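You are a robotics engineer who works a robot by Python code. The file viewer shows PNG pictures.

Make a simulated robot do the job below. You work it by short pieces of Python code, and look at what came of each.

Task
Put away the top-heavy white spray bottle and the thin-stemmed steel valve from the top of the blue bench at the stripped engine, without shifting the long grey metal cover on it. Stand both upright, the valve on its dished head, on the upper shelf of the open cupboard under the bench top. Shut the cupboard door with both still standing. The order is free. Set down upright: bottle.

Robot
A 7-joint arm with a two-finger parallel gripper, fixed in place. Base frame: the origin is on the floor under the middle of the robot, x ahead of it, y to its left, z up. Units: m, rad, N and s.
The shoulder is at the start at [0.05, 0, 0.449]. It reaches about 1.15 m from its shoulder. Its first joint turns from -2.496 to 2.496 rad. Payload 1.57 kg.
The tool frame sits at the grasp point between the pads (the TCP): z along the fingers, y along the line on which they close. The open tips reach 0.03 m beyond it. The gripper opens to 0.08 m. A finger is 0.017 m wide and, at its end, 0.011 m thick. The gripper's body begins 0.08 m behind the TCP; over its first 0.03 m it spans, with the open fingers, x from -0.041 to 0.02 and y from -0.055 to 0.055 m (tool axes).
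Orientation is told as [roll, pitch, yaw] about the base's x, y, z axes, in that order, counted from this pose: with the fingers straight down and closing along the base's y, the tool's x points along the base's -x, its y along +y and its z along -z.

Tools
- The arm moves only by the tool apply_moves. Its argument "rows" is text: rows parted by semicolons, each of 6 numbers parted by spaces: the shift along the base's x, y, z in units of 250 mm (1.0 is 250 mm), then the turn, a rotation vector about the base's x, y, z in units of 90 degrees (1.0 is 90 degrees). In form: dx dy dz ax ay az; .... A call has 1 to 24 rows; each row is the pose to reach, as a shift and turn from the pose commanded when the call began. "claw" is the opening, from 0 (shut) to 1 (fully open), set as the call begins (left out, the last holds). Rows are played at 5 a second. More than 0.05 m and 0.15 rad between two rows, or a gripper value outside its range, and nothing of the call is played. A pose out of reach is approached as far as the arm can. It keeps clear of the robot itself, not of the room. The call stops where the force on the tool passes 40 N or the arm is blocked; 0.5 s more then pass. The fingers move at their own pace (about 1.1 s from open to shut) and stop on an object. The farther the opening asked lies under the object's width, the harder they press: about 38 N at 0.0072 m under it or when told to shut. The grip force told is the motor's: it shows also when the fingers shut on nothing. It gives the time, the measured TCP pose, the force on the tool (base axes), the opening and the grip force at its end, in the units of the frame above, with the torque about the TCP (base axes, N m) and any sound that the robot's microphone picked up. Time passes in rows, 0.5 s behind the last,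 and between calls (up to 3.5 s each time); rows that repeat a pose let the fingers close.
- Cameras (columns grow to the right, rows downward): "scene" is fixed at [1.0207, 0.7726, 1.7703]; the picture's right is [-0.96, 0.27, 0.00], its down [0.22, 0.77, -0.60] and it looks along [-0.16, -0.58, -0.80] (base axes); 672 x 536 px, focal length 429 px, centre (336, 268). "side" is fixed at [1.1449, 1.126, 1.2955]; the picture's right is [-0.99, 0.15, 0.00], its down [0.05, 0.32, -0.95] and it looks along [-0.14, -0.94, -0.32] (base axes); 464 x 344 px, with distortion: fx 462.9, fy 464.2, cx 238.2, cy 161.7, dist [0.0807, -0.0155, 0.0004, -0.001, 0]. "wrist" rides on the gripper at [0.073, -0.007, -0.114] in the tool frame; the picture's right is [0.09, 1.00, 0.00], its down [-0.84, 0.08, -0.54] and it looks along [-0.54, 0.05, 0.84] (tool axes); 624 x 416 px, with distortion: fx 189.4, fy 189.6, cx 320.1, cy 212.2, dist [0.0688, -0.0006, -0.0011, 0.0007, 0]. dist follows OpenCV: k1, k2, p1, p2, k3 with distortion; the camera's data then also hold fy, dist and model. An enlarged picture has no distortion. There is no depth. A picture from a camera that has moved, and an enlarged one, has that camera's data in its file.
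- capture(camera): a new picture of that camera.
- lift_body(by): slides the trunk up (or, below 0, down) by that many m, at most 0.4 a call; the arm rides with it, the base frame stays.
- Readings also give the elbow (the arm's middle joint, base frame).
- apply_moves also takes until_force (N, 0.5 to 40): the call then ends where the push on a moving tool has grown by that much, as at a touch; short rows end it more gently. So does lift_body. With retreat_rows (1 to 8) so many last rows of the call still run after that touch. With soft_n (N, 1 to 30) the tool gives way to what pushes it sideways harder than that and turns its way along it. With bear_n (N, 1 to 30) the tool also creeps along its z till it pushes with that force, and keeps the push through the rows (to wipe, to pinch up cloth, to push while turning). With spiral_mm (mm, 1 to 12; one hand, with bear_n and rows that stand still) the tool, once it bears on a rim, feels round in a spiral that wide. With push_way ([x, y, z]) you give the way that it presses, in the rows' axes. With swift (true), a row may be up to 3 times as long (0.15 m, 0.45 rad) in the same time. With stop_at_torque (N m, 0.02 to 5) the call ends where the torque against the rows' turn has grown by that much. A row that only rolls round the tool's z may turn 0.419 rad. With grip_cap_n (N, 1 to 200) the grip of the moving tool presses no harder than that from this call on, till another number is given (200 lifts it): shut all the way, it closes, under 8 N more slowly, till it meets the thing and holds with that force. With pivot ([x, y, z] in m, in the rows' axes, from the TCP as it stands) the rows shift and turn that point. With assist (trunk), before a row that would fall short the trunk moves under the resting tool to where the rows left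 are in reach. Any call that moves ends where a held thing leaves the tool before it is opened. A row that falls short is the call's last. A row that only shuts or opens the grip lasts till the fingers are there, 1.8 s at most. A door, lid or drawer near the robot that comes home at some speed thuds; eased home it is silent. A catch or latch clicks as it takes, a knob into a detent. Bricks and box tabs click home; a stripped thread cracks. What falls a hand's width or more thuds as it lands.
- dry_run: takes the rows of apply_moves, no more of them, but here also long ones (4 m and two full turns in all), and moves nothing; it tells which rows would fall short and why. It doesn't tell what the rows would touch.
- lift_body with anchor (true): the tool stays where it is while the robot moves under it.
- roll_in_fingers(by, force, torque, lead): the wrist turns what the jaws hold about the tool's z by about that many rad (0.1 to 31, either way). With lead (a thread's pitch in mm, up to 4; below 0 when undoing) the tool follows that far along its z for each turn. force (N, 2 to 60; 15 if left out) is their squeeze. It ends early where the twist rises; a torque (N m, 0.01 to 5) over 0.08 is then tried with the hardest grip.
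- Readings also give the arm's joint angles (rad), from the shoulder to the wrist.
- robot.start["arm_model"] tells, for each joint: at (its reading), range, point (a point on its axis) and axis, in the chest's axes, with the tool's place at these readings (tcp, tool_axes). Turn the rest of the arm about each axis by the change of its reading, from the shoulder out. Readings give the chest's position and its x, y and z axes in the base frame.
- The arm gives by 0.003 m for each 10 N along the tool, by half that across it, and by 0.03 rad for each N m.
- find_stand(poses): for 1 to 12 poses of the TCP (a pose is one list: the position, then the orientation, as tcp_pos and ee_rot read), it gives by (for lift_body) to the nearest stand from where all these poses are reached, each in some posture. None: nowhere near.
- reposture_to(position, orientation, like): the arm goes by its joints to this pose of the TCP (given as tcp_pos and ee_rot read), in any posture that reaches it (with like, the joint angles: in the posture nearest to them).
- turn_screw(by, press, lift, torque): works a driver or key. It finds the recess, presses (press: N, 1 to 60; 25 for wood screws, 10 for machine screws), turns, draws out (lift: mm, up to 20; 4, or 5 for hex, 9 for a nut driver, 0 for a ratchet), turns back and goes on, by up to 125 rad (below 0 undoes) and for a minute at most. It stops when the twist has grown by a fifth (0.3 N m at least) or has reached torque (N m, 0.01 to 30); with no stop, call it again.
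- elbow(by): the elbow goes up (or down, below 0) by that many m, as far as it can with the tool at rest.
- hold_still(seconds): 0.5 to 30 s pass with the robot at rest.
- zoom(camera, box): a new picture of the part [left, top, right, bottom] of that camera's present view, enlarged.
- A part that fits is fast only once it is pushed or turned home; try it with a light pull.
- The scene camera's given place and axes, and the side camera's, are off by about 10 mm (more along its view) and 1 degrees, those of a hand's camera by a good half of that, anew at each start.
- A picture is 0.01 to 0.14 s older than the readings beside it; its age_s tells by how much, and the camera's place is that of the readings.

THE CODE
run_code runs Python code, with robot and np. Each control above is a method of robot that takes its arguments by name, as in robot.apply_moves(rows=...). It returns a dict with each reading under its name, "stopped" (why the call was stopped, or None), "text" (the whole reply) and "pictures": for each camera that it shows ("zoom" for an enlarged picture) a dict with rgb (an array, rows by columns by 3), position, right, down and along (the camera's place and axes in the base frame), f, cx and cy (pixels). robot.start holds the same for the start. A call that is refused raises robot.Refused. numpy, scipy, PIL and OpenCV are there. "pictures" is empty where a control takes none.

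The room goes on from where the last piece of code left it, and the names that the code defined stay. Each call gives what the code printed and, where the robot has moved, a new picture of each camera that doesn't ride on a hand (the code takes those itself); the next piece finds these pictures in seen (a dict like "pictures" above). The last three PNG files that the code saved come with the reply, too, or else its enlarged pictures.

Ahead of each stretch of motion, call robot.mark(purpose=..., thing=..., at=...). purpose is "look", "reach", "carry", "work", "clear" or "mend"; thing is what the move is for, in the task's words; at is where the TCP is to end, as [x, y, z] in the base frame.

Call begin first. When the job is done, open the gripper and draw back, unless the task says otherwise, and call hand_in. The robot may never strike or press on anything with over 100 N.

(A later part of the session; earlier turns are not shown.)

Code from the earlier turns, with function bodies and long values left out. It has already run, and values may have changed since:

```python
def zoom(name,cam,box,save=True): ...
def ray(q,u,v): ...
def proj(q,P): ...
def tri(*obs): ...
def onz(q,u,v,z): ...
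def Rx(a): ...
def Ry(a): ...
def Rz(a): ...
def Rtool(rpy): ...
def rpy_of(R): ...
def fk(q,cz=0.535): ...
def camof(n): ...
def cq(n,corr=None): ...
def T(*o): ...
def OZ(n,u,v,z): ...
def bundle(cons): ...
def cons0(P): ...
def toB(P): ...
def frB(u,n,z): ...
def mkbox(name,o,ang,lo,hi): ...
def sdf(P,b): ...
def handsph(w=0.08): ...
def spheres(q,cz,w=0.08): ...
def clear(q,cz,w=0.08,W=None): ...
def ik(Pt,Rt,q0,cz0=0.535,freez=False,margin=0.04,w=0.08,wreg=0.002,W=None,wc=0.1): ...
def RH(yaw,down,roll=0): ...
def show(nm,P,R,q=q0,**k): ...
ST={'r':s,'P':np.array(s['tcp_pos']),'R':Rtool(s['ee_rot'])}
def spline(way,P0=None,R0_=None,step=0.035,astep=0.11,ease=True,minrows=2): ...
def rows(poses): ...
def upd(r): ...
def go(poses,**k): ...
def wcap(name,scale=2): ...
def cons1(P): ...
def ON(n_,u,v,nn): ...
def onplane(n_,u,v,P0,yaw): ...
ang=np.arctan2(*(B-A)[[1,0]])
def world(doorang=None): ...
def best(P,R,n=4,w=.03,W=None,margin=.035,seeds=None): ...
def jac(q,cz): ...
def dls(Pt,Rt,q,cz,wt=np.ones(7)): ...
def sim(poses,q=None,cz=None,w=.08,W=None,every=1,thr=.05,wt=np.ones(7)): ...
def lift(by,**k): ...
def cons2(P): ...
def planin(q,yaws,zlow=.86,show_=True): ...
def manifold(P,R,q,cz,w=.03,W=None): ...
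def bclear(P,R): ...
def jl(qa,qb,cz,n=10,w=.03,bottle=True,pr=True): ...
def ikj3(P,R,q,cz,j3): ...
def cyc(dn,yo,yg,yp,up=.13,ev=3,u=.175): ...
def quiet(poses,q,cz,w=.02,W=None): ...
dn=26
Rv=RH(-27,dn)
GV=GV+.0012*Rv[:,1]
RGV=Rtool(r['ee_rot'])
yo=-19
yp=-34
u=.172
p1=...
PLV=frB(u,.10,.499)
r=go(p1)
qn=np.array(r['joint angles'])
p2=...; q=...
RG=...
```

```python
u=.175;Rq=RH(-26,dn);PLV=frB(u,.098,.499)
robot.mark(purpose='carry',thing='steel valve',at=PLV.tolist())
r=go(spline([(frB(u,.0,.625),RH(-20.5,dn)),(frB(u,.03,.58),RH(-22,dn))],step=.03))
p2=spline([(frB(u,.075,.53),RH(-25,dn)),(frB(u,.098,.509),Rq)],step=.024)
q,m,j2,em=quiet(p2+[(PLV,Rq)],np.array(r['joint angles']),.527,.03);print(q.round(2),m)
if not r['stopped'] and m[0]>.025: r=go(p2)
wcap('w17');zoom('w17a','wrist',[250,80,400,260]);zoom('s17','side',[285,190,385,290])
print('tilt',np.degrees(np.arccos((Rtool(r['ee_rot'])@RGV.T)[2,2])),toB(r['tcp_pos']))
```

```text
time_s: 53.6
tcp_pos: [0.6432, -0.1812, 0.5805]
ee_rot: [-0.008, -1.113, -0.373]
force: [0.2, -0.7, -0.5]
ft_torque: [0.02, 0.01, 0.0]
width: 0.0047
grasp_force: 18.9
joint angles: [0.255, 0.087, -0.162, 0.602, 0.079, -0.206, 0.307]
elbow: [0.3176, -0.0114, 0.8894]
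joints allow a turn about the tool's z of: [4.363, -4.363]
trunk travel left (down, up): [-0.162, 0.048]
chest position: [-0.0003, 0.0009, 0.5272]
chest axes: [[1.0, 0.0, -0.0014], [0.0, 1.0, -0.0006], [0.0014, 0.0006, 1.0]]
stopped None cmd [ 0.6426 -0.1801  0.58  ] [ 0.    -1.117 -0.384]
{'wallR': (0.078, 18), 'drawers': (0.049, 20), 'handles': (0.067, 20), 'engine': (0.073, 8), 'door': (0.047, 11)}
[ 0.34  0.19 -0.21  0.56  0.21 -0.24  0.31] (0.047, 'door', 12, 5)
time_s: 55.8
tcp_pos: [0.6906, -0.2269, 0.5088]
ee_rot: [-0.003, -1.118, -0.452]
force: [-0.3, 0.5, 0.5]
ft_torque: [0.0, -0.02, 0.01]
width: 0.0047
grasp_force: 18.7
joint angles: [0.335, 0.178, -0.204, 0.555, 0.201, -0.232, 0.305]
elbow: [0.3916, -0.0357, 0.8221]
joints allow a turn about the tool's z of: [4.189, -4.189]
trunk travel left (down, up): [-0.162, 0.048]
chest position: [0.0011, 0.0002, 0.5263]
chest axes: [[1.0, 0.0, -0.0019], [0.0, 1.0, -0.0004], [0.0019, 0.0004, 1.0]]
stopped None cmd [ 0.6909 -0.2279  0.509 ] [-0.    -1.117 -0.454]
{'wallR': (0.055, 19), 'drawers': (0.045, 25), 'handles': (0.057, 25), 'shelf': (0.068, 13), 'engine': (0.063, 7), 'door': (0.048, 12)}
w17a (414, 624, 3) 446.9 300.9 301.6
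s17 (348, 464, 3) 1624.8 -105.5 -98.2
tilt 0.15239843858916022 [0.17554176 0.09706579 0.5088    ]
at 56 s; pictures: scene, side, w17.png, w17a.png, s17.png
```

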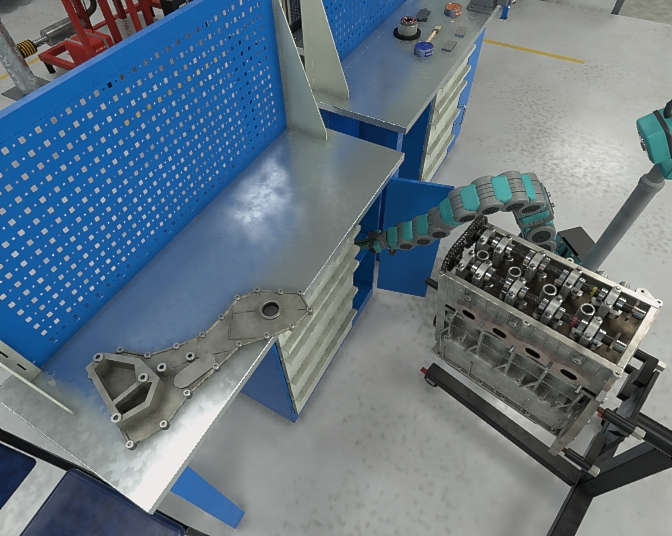

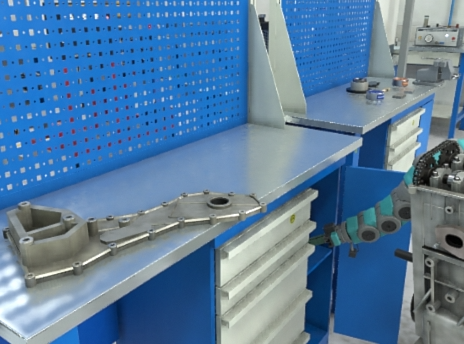

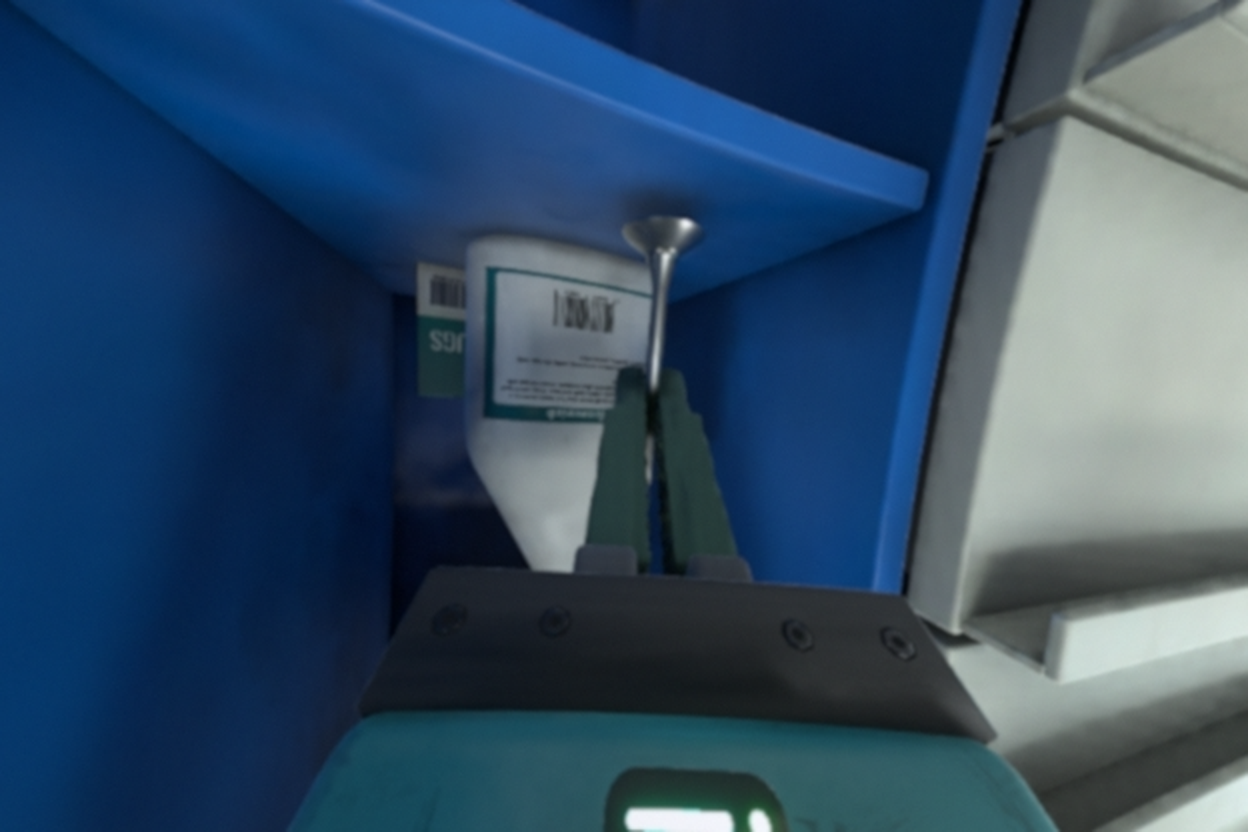

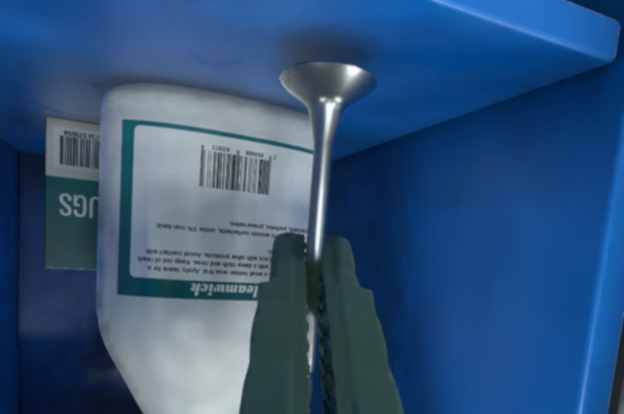

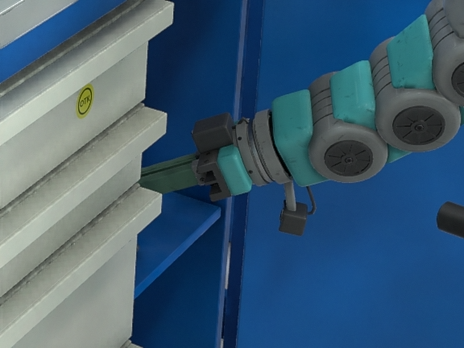

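```python
e1,e2,bf=toB(OZ('w17',180,0,.429)),toB(OZ('w17',460,104,.429)),toB(OZ('w17',290,123,.429));print(e1,e2,'bottle front',bf)
if max(e1[1],e2[1])<.075:
    P_=ST['P'].copy()
    r=go([(P_-[0,0,d],Rq) for d in [.003,.006,.008]+list(np.arange(.009,.0205,.001))],until_force=2.5)
    h=robot.hold_still(seconds=0.5);print(h['mean force'],h['tcp_pos'])
zoom('w18a','wrist',[250,80,400,260])
```

```text
[0.09912649 0.06100645 0.429     ] [0.24761606 0.06196955 0.429     ] bottle front [0.15856138 0.16091112 0.429     ]
time_s: 57.3
tcp_pos: [0.6905, -0.2265, 0.5014]
ee_rot: [-0.003, -1.118, -0.454]
force: [-0.6, 0.1, 0.0]
ft_torque: [-0.01, 0.0, 0.0]
width: 0.0047
grasp_force: 19.5
joint angles: [0.335, 0.185, -0.204, 0.557, 0.208, -0.239, 0.305]
elbow: [0.3919, -0.0385, 0.8187]
joints allow a turn about the tool's z of: [4.189, -4.189]
trunk travel left (down, up): [-0.162, 0.048]
chest position: [0.0011, 0.0002, 0.5263]
chest axes: [[1.0, 0.0, -0.0019], [0.0, 1.0, -0.0004], [0.0019, 0.0004, 1.0]]
stopped in row 5: the force on the tool changed by as much as was asked; the commanded pose now lies on the row's line, as far along as the tool got
stopped stopped in row 5: the force on the tool changed by as much as was asked; the commanded pose now lies on the row's line, as far along as the tool got cmd [ 0.6905 -0.2265  0.5014] [-0.003 -1.118 -0.454]
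{'wallR': (0.053, 19), 'drawers': (0.046, 25), 'handles': (0.059, 25), 'shelf': (0.056, 13), 'engine': (0.062, 7), 'door': (0.046, 12)}
[-0.17, 0.29, -0.4] [0.6905, -0.2265, 0.5014]
w18a (414, 624, 3) 446.9 300.9 301.6
at 58 s; pictures: scene, side, w18a.png
```

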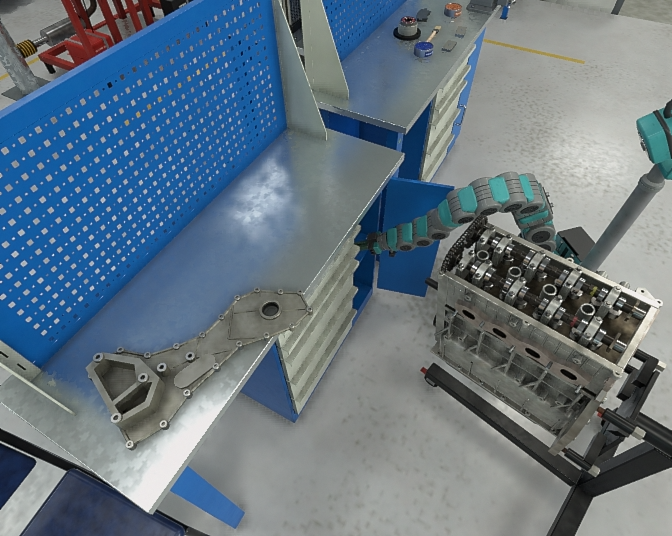

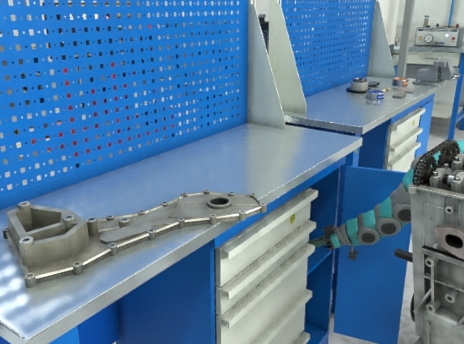

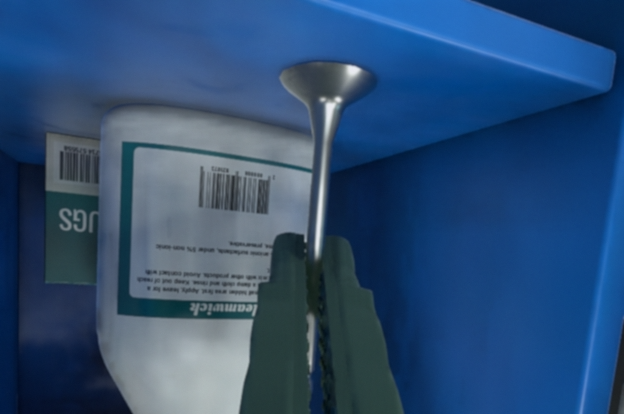

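```python
P_=ST['P'].copy();R_=ST['R']
r=go([(P_-[0,0,.001],R_),(P_-[0,0,.002],R_)])
h=robot.hold_still(seconds=0.5);print(h['mean force'],h['ft_torque'],h['tcp_pos'])
zoom('w19a','wrist',[250,80,400,260]);zoom('w19b','wrist',[295,90,370,140])
```

```text
time_s: 58.3
tcp_pos: [0.6908, -0.2266, 0.5014]
ee_rot: [-0.005, -1.118, -0.449]
force: [-1.5, -1.7, 4.9]
ft_torque: [-0.07, 0.08, -0.01]
width: 0.0047
grasp_force: 19.5
joint angles: [0.335, 0.185, -0.206, 0.557, 0.211, -0.239, 0.304]
elbow: [0.3979, -0.0345, 0.8178]
joints allow a turn about the tool's z of: [4.189, -4.189]
trunk travel left (down, up): [-0.162, 0.048]
chest position: [0.0008, 0.0003, 0.5264]
chest axes: [[1.0, 0.0, -0.0013], [0.0, 1.0, -0.0006], [0.0013, 0.0006, 1.0]]
stopped None cmd [ 0.6905 -0.2265  0.4994] [-0.003 -1.118 -0.454]
{'wallR': (0.053, 19), 'drawers': (0.046, 25), 'handles': (0.059, 25), 'shelf': (0.057, 20), 'engine': (0.062, 7), 'door': (0.046, 12)}
[-0.5, -0.67, 6.11] [0.02, 0.05, -0.03] [0.6909, -0.2266, 0.5014]
w19a (414, 624, 3) 446.9 300.9 301.6
w19b (414, 624, 3) 1597.8 209.1 1006.8
at 59 s; pictures: scene, side, w19a.png, w19b.png
```

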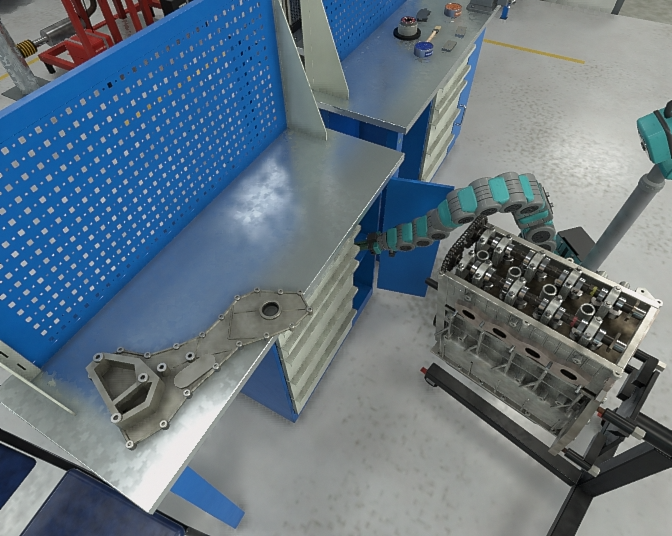

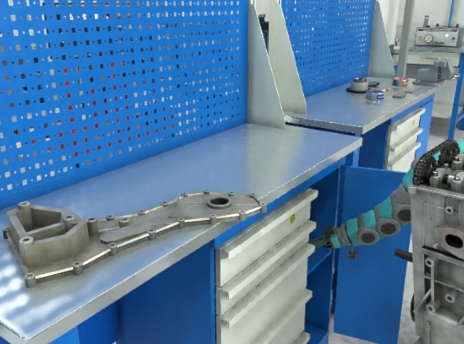

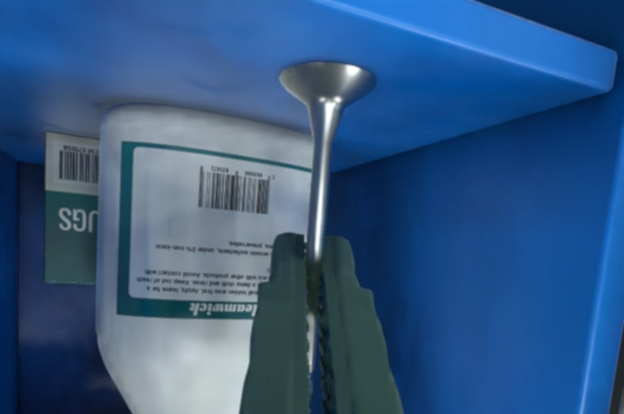

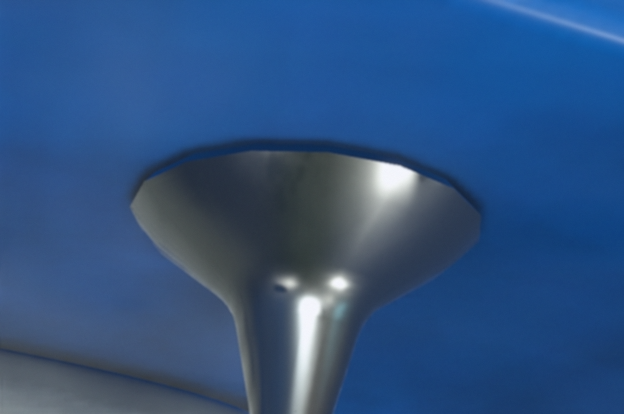

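```python
PR=frB(.165,.025,.555)
robot.mark(purpose='clear',thing='steel valve',at=PR.tolist())
r=go([(ST['P']+[0,0,.0015],ST['R'])]*4,claw=0.42)
zoom('w20a','wrist',[250,80,400,260])
if r['width']>.03:
    P_=ST['P'];pp=spline([(P_-.04*Rq[:,2]+[0,0,.008],Rq),(P_-.075*Rq[:,2]+[0,0,.03],Rq)],step=.024);sim(pp,w=.033)
    r=go(pp)
wcap('w21');zoom('s21','side',[285,190,385,290])
```

```text
time_s: 59.8
tcp_pos: [0.6903, -0.2266, 0.4989]
ee_rot: [-0.005, -1.116, -0.447]
force: [0.2, 0.8, -0.7]
mean force: [0.09, -0.14, 0.65]
ft_torque: [0.01, -0.03, 0.01]
width: 0.0333
grasp_force: 0.2
joint angles: [0.335, 0.185, -0.206, 0.557, 0.211, -0.239, 0.304]
elbow: [0.3979, -0.0345, 0.8178]
joints allow a turn about the tool's z of: [4.189, -4.189]
trunk travel left (down, up): [-0.162, 0.048]
chest position: [0.0011, 0.0002, 0.5263]
chest axes: [[1.0, 0.0001, -0.0019], [-0.0001, 1.0, -0.0004], [0.0019, 0.0004, 1.0]]
stopped None cmd [ 0.6905 -0.2265  0.5009] [-0.003 -1.118 -0.454]
{'wallR': (0.053, 19), 'drawers': (0.036, 20), 'handles': (0.054, 20), 'shelf': (0.056, 20), 'engine': (0.062, 7), 'door': (0.046, 12)}
w20a (414, 624, 3) 446.9 300.9 301.6
0 [ 0.683 -0.223  0.506] [ 0.32  0.18 -0.21  0.56  0.22 -0.24  0.31]  {'drawers': (0.037, 20), 'door': (0.048, 12)}
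1 [ 0.671 -0.217  0.515] [ 0.3   0.16 -0.2   0.58  0.21 -0.24  0.31]  {'drawers': (0.041, 20), 'door': (0.047, 12)}
2 [ 0.657 -0.21   0.528] [ 0.28  0.14 -0.19  0.59  0.2  -0.24  0.32]  {'drawers': (0.046, 20), 'door': (0.046, 12)}
3 [ 0.644 -0.204  0.543] [ 0.26  0.12 -0.19  0.6   0.19 -0.23  0.32]  {'door': (0.045, 12)}
4 [ 0.635 -0.199  0.556] [ 0.25  0.11 -0.19  0.61  0.19 -0.23  0.32]  {'door': (0.045, 12)}
5 [ 0.63  -0.197  0.564] [ 0.25  0.1  -0.19  0.61  0.18 -0.22  0.32]  {'door': (0.044, 12)}
time_s: 61.3
tcp_pos: [0.6305, -0.1994, 0.5618]
ee_rot: [-0.008, -1.119, -0.446]
force: [-0.4, -0.2, 0.1]
ft_torque: [0.01, 0.02, -0.01]
width: 0.0333
grasp_force: 0.0
joint angles: [0.25, 0.099, -0.183, 0.614, 0.18, -0.225, 0.309]
elbow: [0.3301, -0.0081, 0.8748]
joints allow a turn about the tool's z of: [4.189, -4.363]
trunk travel left (down, up): [-0.162, 0.048]
chest position: [0.0008, 0.0003, 0.5263]
chest axes: [[1.0, 0.0, -0.0013], [0.0, 1.0, -0.0007], [0.0013, 0.0007, 1.0]]
stopped None cmd [ 0.6299 -0.1969  0.5638] [-0.    -1.117 -0.454]
{'wallR': (0.067, 18), 'drawers': (0.058, 20), 'handles': (0.076, 20), 'engine': (0.063, 8), 'door': (0.042, 12)}
s21 (348, 464, 3) 1624.8 -105.5 -98.2
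at 61 s; pictures: scene, side, w20a.png, w21.png, s21.png
```

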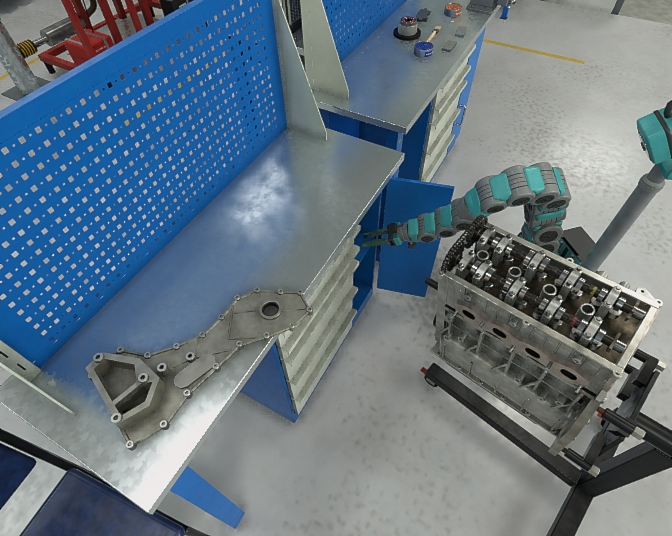

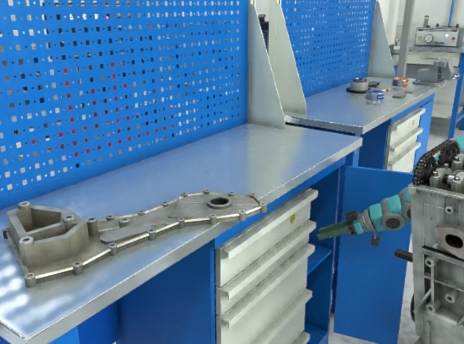

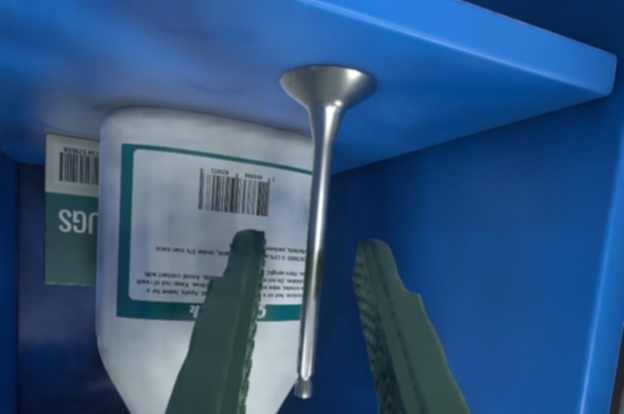

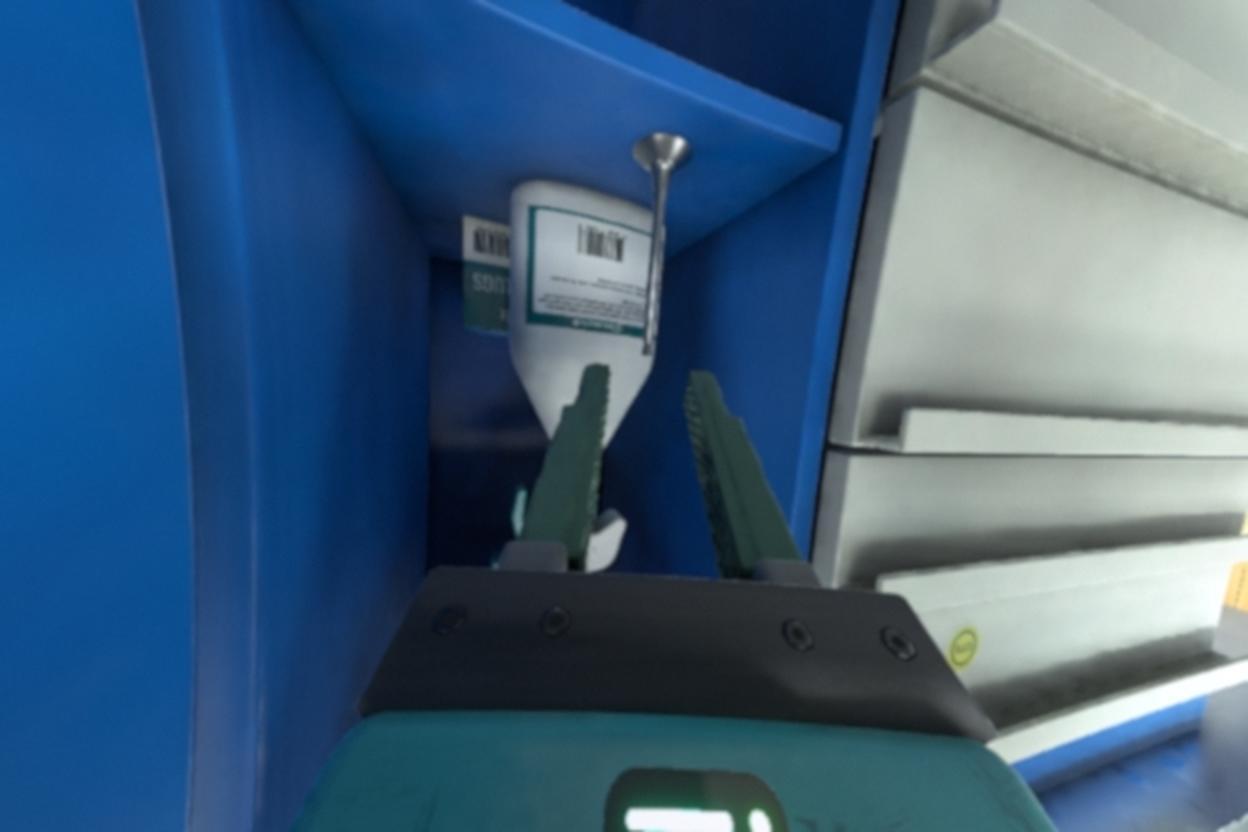

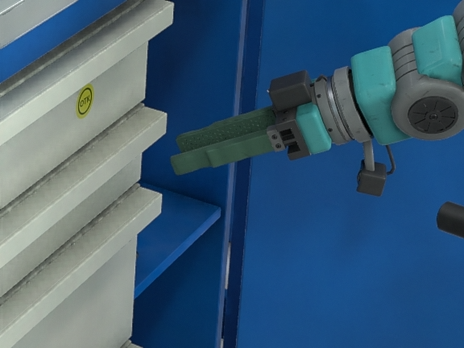

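```python
HG=frB(.021,.038,0);A0=np.radians(150.9);AC=ang
def doorW(a):
    W=world();W[-1]=mkbox('door',HG[:2],a,[0,-.009,.07],[.23,.009,.757]);return W
TIP=np.array([[x,y,.03] for x in(-.008,.008) for y in(-.0105,.0105)])
def pushpose(a,gap=0,rad=.175,zt=.712):
    f=np.clip((A0-a)/(A0-AC),0,1);R=RH(-18-4*f,70-30*f)
    d=np.array([np.cos(a),np.sin(a),0]);m=np.array([np.sin(a),-np.cos(a),0])
    sup=((TIP-[0,0,.03])@R.T@m).max()
    tip=HG+rad*d-(.009+sup+gap)*m+[0,0,zt]
    return tip-.03*R[:,2],R
PS,RS=pushpose(A0,.03);print(PS)
pa=spline([(frB(.16,-.035,.66),RH(-21,31)),(np.array([.53,-.125,.765]),RH(-18,50)),(np.array([.43,-.17,.825]),RH(-18,67)),(PS+[.004,.008,.075],RS)],step=.036)
print(len(pa));q=sim(pa,w=.01,W=doorW(A0))
pb=spline([(PS,RS)],*pa[-1]);q=sim(pb,q,w=0,W=doorW(A0))
As=np.linspace(A0,AC,10);q=sim([pushpose(a) for a in As],q,w=0,W=[doorW(a) for a in As])
print(robot.dry_run(rows=rows(pa))['text'])
```

```text
[ 0.35251702 -0.25116824  0.74019078]
15
0 [ 0.625 -0.188  0.576] [ 0.23  0.08 -0.18  0.62  0.17 -0.21  0.31]  {'door': (0.048, 12)}
1 [ 0.615 -0.173  0.598] [ 0.21  0.06 -0.17  0.62  0.14 -0.19  0.3 ]  {}
2 [ 0.602 -0.158  0.627] [ 0.2   0.02 -0.15  0.62  0.09 -0.14  0.29]  {}
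3 [ 0.588 -0.146  0.656] [ 0.2  -0.   -0.13  0.6   0.04 -0.09  0.26]  {}
4 [ 0.574 -0.138  0.686] [ 0.21 -0.03 -0.09  0.58 -0.01 -0.02  0.23]  {}
5 [ 0.559 -0.131  0.719] [ 0.22 -0.04 -0.05  0.54 -0.06  0.08  0.19]  {}
6 [ 0.542 -0.126  0.749] [ 0.22 -0.05 -0.02  0.5  -0.08  0.18  0.16]  {}
7 [ 0.522 -0.126  0.773] [ 0.22 -0.05  0.01  0.46 -0.09  0.26  0.13]  {}
8 [ 0.496 -0.134  0.796] [ 0.24 -0.05  0.03  0.42 -0.11  0.35  0.1 ]  {}
9 [ 0.466 -0.149  0.815] [ 0.26 -0.05  0.06  0.39 -0.14  0.42  0.05]  {}
10 [ 0.436 -0.166  0.825] [ 0.29 -0.05  0.08  0.37 -0.17  0.47  0.01]  {}
11 [ 0.411 -0.184  0.825] [ 0.32 -0.05  0.11  0.37 -0.21  0.49 -0.03]  {'door': (0.041, 13)}
12 [ 0.386 -0.208  0.823] [ 0.36 -0.06  0.14  0.37 -0.26  0.5  -0.08]  {'door': (0.036, 13)}
13 [ 0.367 -0.23   0.819] [ 0.4  -0.06  0.17  0.37 -0.31  0.5  -0.12]  {'door': (0.033, 20)}
14 [ 0.357 -0.243  0.815] [ 0.43 -0.07  0.19  0.37 -0.34  0.51 -0.15]  {'door': (0.034, 20)}
0 [ 0.356 -0.245  0.802] [ 0.45 -0.07  0.2   0.38 -0.35  0.49 -0.15]  {'door': (0.028, 20)}
1 [ 0.355 -0.247  0.778] [ 0.48 -0.07  0.21  0.41 -0.37  0.46 -0.14]  {'door': (0.021, 20)}
2 [ 0.353 -0.25   0.754] [ 0.52 -0.07  0.22  0.43 -0.39  0.43 -0.14]  {'door': (0.024, 20)}
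3 [ 0.353 -0.251  0.74 ] [ 0.54 -0.07  0.23  0.45 -0.4   0.42 -0.14]  {'door': (0.026, 20)}
0 [ 0.367 -0.225  0.74 ] [ 0.49 -0.08  0.19  0.45 -0.35  0.41 -0.09]  {'door': (-0.004, 20)}
1 [ 0.382 -0.193  0.74 ] [ 0.44 -0.09  0.16  0.48 -0.3   0.37 -0.02]  {'door': (-0.003, 20)}
2 [ 0.404 -0.165  0.739] [ 0.38 -0.1   0.11  0.49 -0.24  0.34  0.05]  {'door': (-0.001, 20)}
3 [ 0.431 -0.142  0.738] [ 0.3  -0.1   0.07  0.5  -0.19  0.3   0.11]  {'door': (0.001, 20)}
4 [ 0.462 -0.125  0.737] [ 0.24 -0.09  0.02  0.51 -0.14  0.27  0.17]  {'door': (0.002, 20)}
5 [ 0.497 -0.115  0.736] [ 0.2  -0.07 -0.01  0.5  -0.11  0.23  0.21]  {'door': (0.002, 20)}
6 [ 0.534 -0.113  0.735] [ 0.18 -0.05 -0.04  0.5  -0.09  0.2   0.25]  {'door': (0.002, 20)}
7 [ 0.57  -0.119  0.734] [ 0.19 -0.02 -0.05  0.49 -0.08  0.17  0.27]  {'door': (0.002, 13)}
8 [ 0.601 -0.131  0.733] [ 0.21 -0.   -0.07  0.48 -0.08  0.14  0.28]  {'top': (0.047, 18), 'door': (0.002, 13)}
9 [ 0.629 -0.15   0.731] [ 0.24  0.02 -0.07  0.47 -0.08  0.11  0.28]  {'top': (0.022, 18), 'rail': (0.033, 14), 'drawers': (0.046, 20), 'door': (0.003, 13)}
every row is in reach
at 61 s; pictures: scene, side
```

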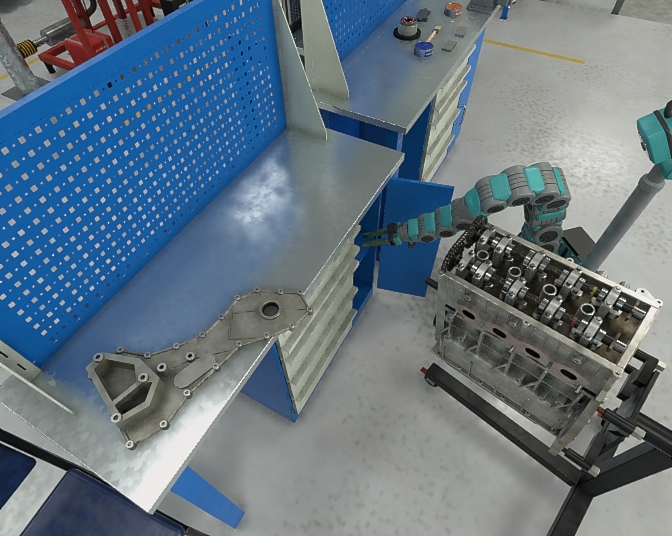

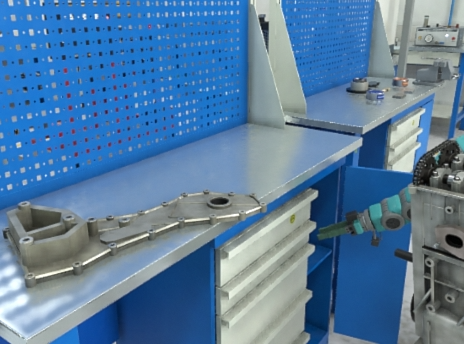

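```python
print('neighbour corner',OZ('z0',650,235,.858))
def pushpose(a,gap=0,rad=.17):
    f=np.clip((A0-a)/(A0-AC),0,1);R=RH(-20-2*f,76-41*f**1.7);zt=.716-.014*f
    d=np.array([np.cos(a),np.sin(a),0]);m=np.array([np.sin(a),-np.cos(a),0])
    sup=((TIP-[0,0,.03])@R.T@m).max()
    tip=HG+rad*d-(.009+sup+gap)*m+[0,0,zt]
    return tip-.03*R[:,2],R
PS,RS=pushpose(A0,.025)
pa=spline([(frB(.16,-.035,.66),RH(-21,31)),(np.array([.53,-.125,.765]),RH(-18,50)),(np.array([.435,-.17,.825]),RH(-19,69)),(PS+[.002,.004,.07],RS)],step=.036)
q=sim(pa,w=.01,W=doorW(A0),every=4)
As=np.linspace(A0,AC,10);q=sim([(PS,RS)]+[pushpose(a) for a in As],q,w=0,W=[doorW(a) for a in [A0]+list(As)],every=2)
robot.mark(purpose='reach',thing='cupboard door',at=PS.tolist())
r=go(pa,claw=0)
wcap('w22');zoom('c22','scene',[370,110,520,230])
```

```text
neighbour corner [ 0.4384 -0.4167  0.858 ]
0 [ 0.625 -0.188  0.576] [ 0.23  0.08 -0.18  0.62  0.17 -0.21  0.31]  {'door': (0.048, 12)}
4 [ 0.574 -0.138  0.685] [ 0.21 -0.03 -0.09  0.58 -0.01 -0.02  0.23]  {}
8 [ 0.498 -0.134  0.795] [ 0.24 -0.05  0.03  0.42 -0.11  0.35  0.1 ]  {}
12 [ 0.392 -0.21   0.823] [ 0.35 -0.03  0.13  0.34 -0.25  0.54 -0.06]  {'door': (0.036, 13)}
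14 [ 0.364 -0.246  0.815] [ 0.4  -0.03  0.16  0.33 -0.31  0.55 -0.13]  {'door': (0.033, 20)}
0 [ 0.362 -0.25   0.745] [ 0.48 -0.04  0.19  0.41 -0.36  0.47 -0.11]  {'door': (0.02, 20)}
2 [ 0.39  -0.198  0.743] [ 0.39 -0.05  0.13  0.43 -0.26  0.45 -0.  ]  {'door': (-0.003, 20)}
4 [ 0.437 -0.148  0.739] [ 0.29 -0.05  0.06  0.45 -0.16  0.39  0.11]  {'door': (-0.0, 20)}
6 [ 0.5   -0.121  0.734] [ 0.21 -0.04  0.    0.46 -0.1   0.31  0.19]  {'door': (0.002, 20)}
8 [ 0.569 -0.124  0.728] [ 0.2  -0.01 -0.05  0.48 -0.07  0.19  0.25]  {'door': (0.002, 20)}
10 [ 0.624 -0.153  0.719] [ 0.24  0.01 -0.1   0.51 -0.06  0.04  0.3 ]  {'top': (0.038, 18), 'rail': (0.044, 14), 'door': (0.003, 13)}
time_s: 65.2
tcp_pos: [0.364, -0.2468, 0.816]
ee_rot: [0.004, -0.242, -0.345]
force: [0.3, -0.2, -0.7]
ft_torque: [0.01, -0.02, 0.01]
width: 0.0002
grasp_force: 29.7
joint angles: [0.412, -0.03, 0.164, 0.33, -0.305, 0.553, -0.147]
elbow: [0.0946, -0.1146, 1.0493]
joints allow a turn about the tool's z of: [3.84, -3.316]
trunk travel left (down, up): [-0.162, 0.048]
chest position: [0.0003, -0.0004, 0.5268]
chest axes: [[1.0, 0.0, -0.0001], [0.0, 1.0, 0.0], [0.0001, 0.0, 1.0]]
stopped None cmd [ 0.3643 -0.2458  0.8151] [-0.    -0.244 -0.349]
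{'door': (0.036, 20)}
c22 (536, 672, 3) 1917.3 -150.9 705.7
at 65 s; pictures: scene, side, w22.png, c22.png
```

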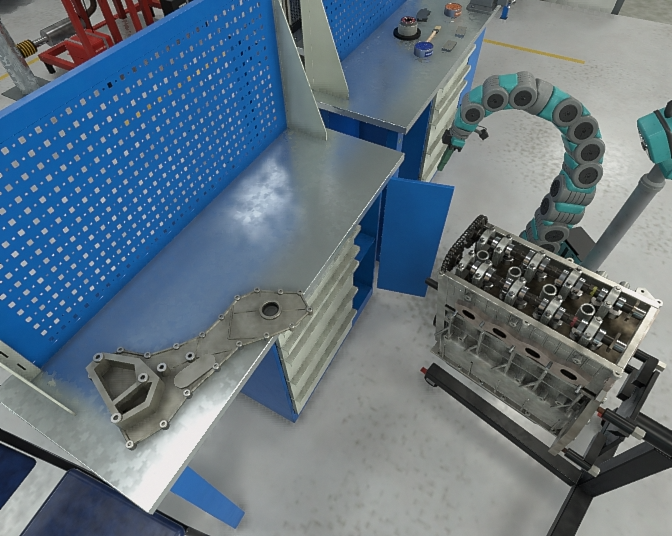

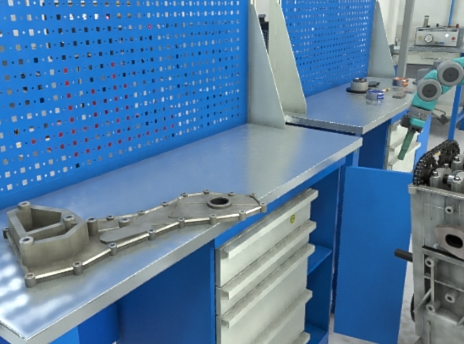

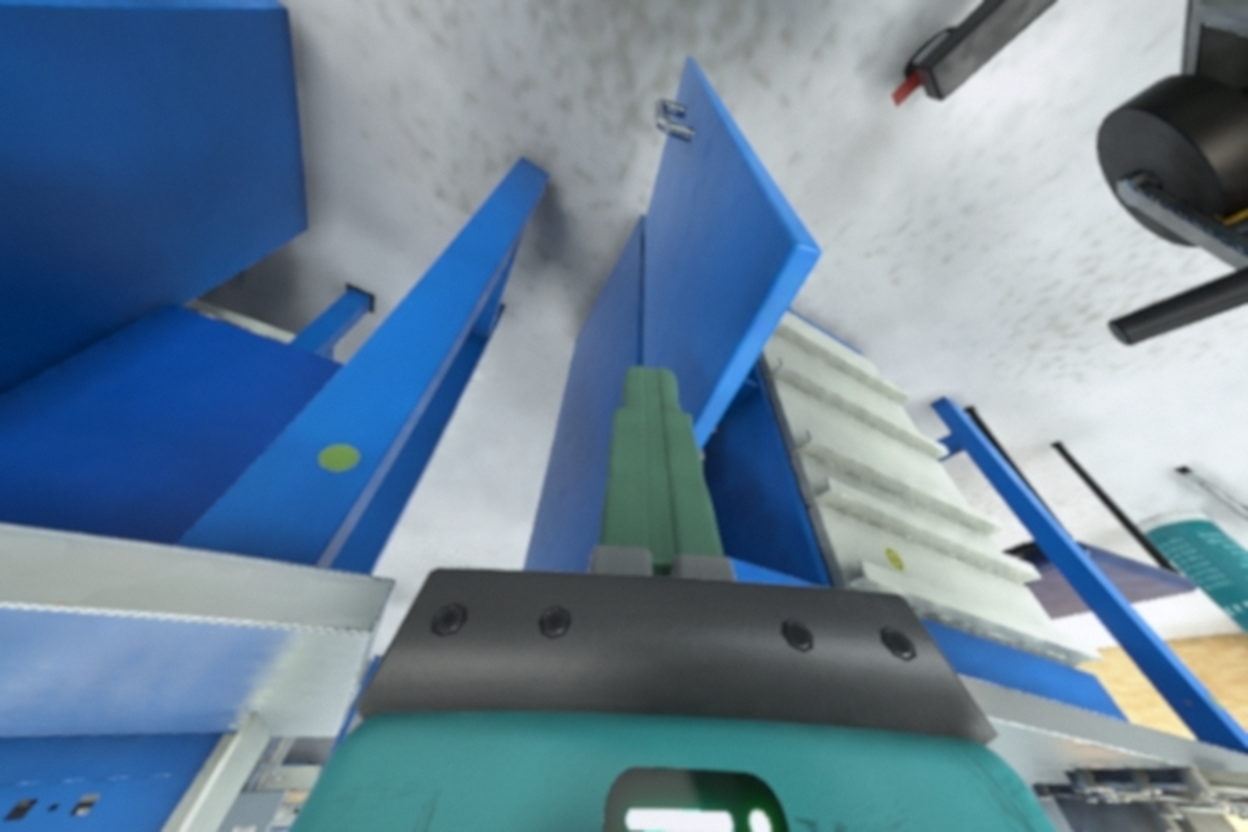

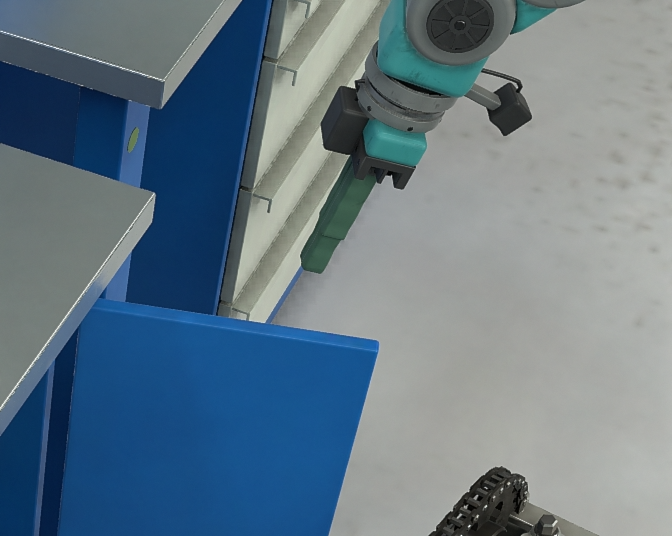

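```python
co,ci=OZ('w22',398.5,121.5,.757),OZ('w22',410,125.5,.757);print(co,ci,'model',HG+.23*np.array([np.cos(A0),np.sin(A0),0]))
robot.mark(purpose='reach',thing='cupboard door',at=pushpose(A0,.006)[0].tolist())
r=go(spline([(PS+[0,0,.012],RS),pushpose(A0,.006)],step=.026))
robot.mark(purpose='work',thing='cupboard door',at=pushpose(AC)[0].tolist())
v=np.ones(22);v[:4]=[.3,.45,.65,.85];v[-4:]=[.85,.7,.55,.4];A1=AC+np.radians(14)
As=A0+(A1-A0)*np.cumsum(v)/v.sum()
if not r['stopped']: r=go([pushpose(a) for a in As])
wcap('w23');zoom('s23','side',[270,140,464,344]);zoom('c23','scene',[330,140,500,320])
```

```text
[ 0.3358 -0.1814  0.757 ] [ 0.3413 -0.1727  0.757 ] model [ 0.3388999 -0.1832458  0.       ]
time_s: 66.7
tcp_pos: [0.3714, -0.2345, 0.745]
ee_rot: [0.0, -0.244, -0.347]
force: [0.2, -0.5, 0.4]
ft_torque: [0.02, -0.02, 0.03]
width: 0.0002
grasp_force: 29.3
joint angles: [0.461, -0.045, 0.171, 0.412, -0.316, 0.463, -0.091]
elbow: [0.0968, -0.1159, 1.0318]
joints allow a turn about the tool's z of: [4.014, -3.491]
trunk travel left (down, up): [-0.162, 0.048]
chest position: [0.0003, -0.0004, 0.5268]
chest axes: [[1.0, 0.0, 0.0], [0.0, 1.0, -0.0001], [0.0, 0.0001, 1.0]]
stopped None cmd [ 0.3716 -0.2332  0.7451] [ 0.    -0.244 -0.349]
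{'door': (0.002, 20)}
time_s: 72.3
tcp_pos: [0.5933, -0.1352, 0.7237]
ee_rot: [0.001, -0.804, -0.381]
force: [0.2, 0.9, -0.3]
ft_torque: [0.02, 0.01, 0.01]
width: 0.0002
grasp_force: 29.7
joint angles: [0.22, -0.005, -0.066, 0.489, -0.045, 0.136, 0.248]
elbow: [0.2109, -0.0036, 1.0007]
joints allow a turn about the tool's z of: [3.665, -4.014]
trunk travel left (down, up): [-0.162, 0.048]
chest position: [0.0007, 0.0, 0.5268]
chest axes: [[1.0, 0.0, -0.0008], [0.0, 1.0, -0.0007], [0.0008, 0.0007, 1.0]]
stopped None cmd [ 0.5928 -0.1327  0.7246] [ 0.    -0.806 -0.379]
{'top': (0.052, 18), 'rail': (0.064, 13)}
s23 (348, 464, 3) 800.6 45.8 37.4
c23 (536, 672, 3) 1278.2 100.8 381.2
at 72 s; pictures: scene, side, w23.png, s23.png, c23.png
```

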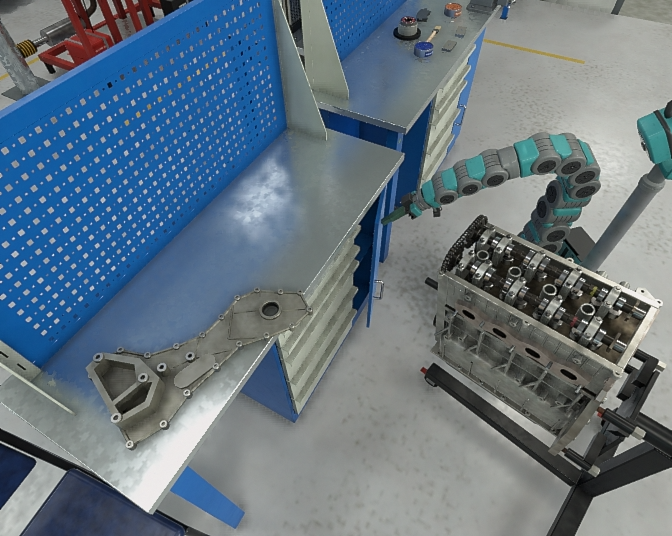

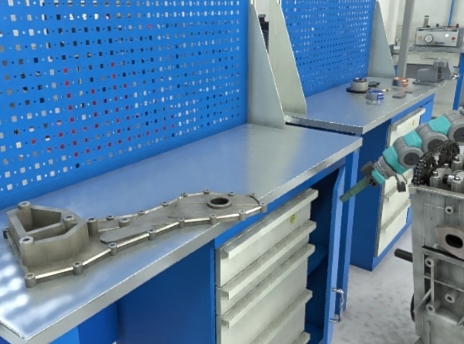

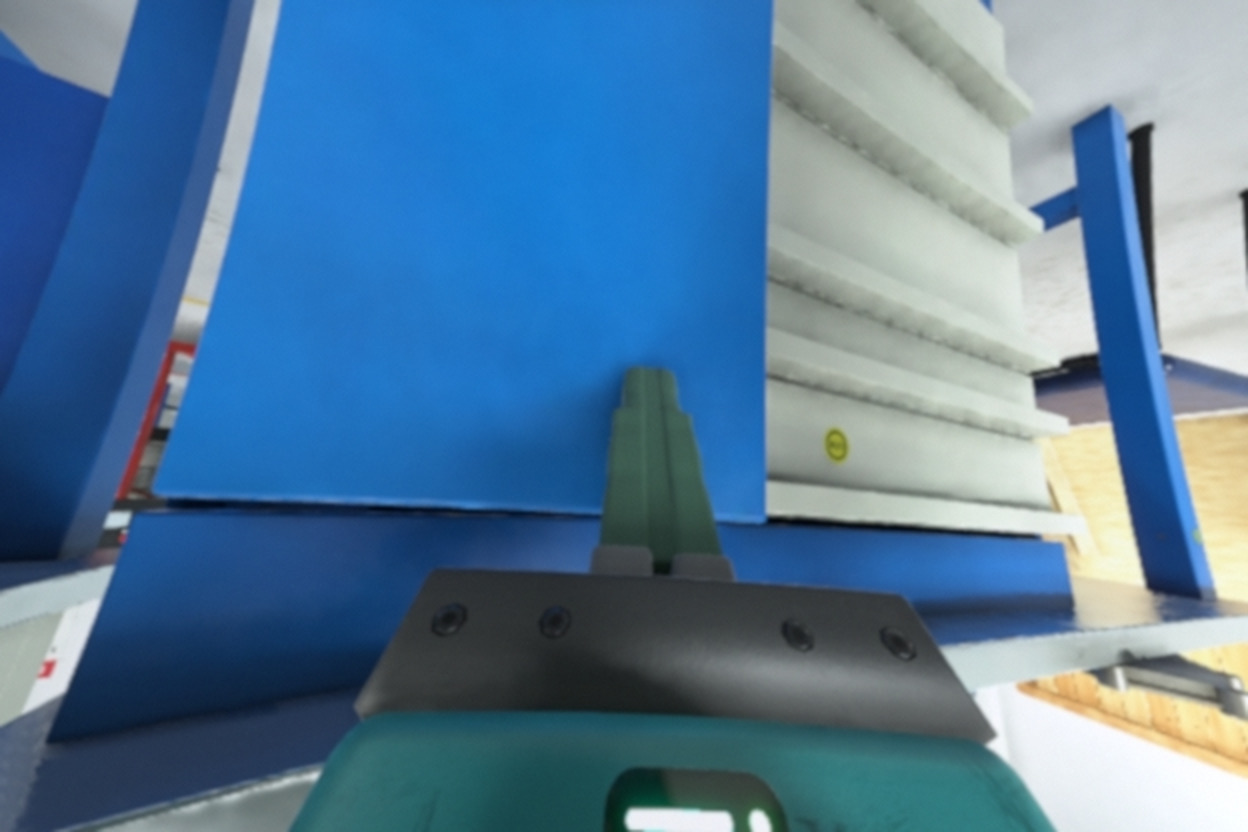

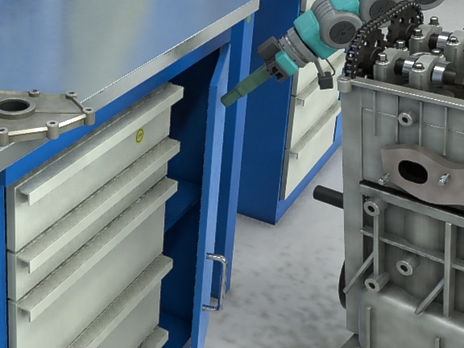

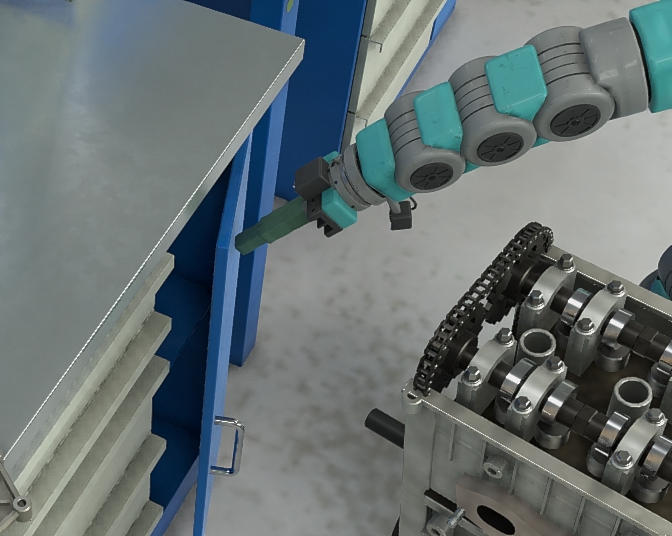

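```python
def pushpose2(a):
    f=np.clip((A1-a)/(A1-AC),0,1);R=RH(-21.7,43.8-4*f);zt=.7039-.004*f
    d=np.array([np.cos(a),np.sin(a),0]);m=np.array([np.sin(a),-np.cos(a),0])
    tip=HG+.17*d-(.009+((TIP-[0,0,.03])@R.T@m).max())*m+[0,0,zt]
    return tip-.03*R[:,2],R
As=AC+np.radians([13,11.5,10,8.5,7,5.5,4.3,3.2,2.2,1.3,.5,-.3,-1.1,-1.9,-2.7,-3.5,-4.3])
pp=[pushpose2(a) for a in As];sim(pp,w=0,W=doorW(AC),every=8)
robot.mark(purpose='work',thing='cupboard door',at=pushpose2(AC)[0].tolist())
r=go(pp,until_force=9)
print('tip',toB(np.array(r['tcp_pos'])+.03*Rtool(r['ee_rot'])[:,2]))
wcap('w24');zoom('s24','side',[270,140,464,344]);zoom('c24','scene',[320,160,440,320])
```

```text
0 [ 0.595 -0.134  0.724] [ 0.22 -0.   -0.07  0.49 -0.04  0.13  0.25]  {'door': (0.038, 13)}
8 [ 0.621 -0.15   0.72 ] [ 0.24  0.02 -0.07  0.48 -0.05  0.1   0.25]  {'top': (0.032, 18), 'rail': (0.046, 14), 'door': (0.009, 13)}
16 [ 0.635 -0.161  0.719] [ 0.26  0.03 -0.06  0.47 -0.06  0.1   0.24]  {'top': (0.02, 18), 'rail': (0.034, 15), 'drawers': (0.045, 20), 'door': (-0.01, 13)}
time_s: 76.1
tcp_pos: [0.6342, -0.1636, 0.7188]
ee_rot: [0.0, -0.871, -0.379]
force: [-0.1, 0.5, -0.1]
ft_torque: [0.0, 0.02, 0.02]
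width: 0.0002
grasp_force: 29.4
joint angles: [0.264, 0.03, -0.061, 0.473, -0.061, 0.099, 0.232]
elbow: [0.2463, -0.0247, 0.9859]
joints allow a turn about the tool's z of: [3.665, -4.014]
trunk travel left (down, up): [-0.162, 0.048]
chest position: [0.0004, 0.0, 0.526]
chest axes: [[1.0, 0.0, -0.0011], [0.0, 1.0, -0.0007], [0.0011, 0.0007, 1.0]]
heard: click
stopped None cmd [ 0.6348 -0.1613  0.7191] [ 0.    -0.876 -0.379]
{'top': (0.02, 18), 'rail': (0.034, 15), 'drawers': (0.047, 20), 'handles': (0.063, 20)}
tip [0.18978373 0.03356969 0.69947814]
s24 (348, 464, 3) 800.6 45.8 37.4
c24 (536, 672, 3) 1438.0 188.6 361.8
at 76 s; pictures: scene, side, w24.png, s24.png, c24.png
```

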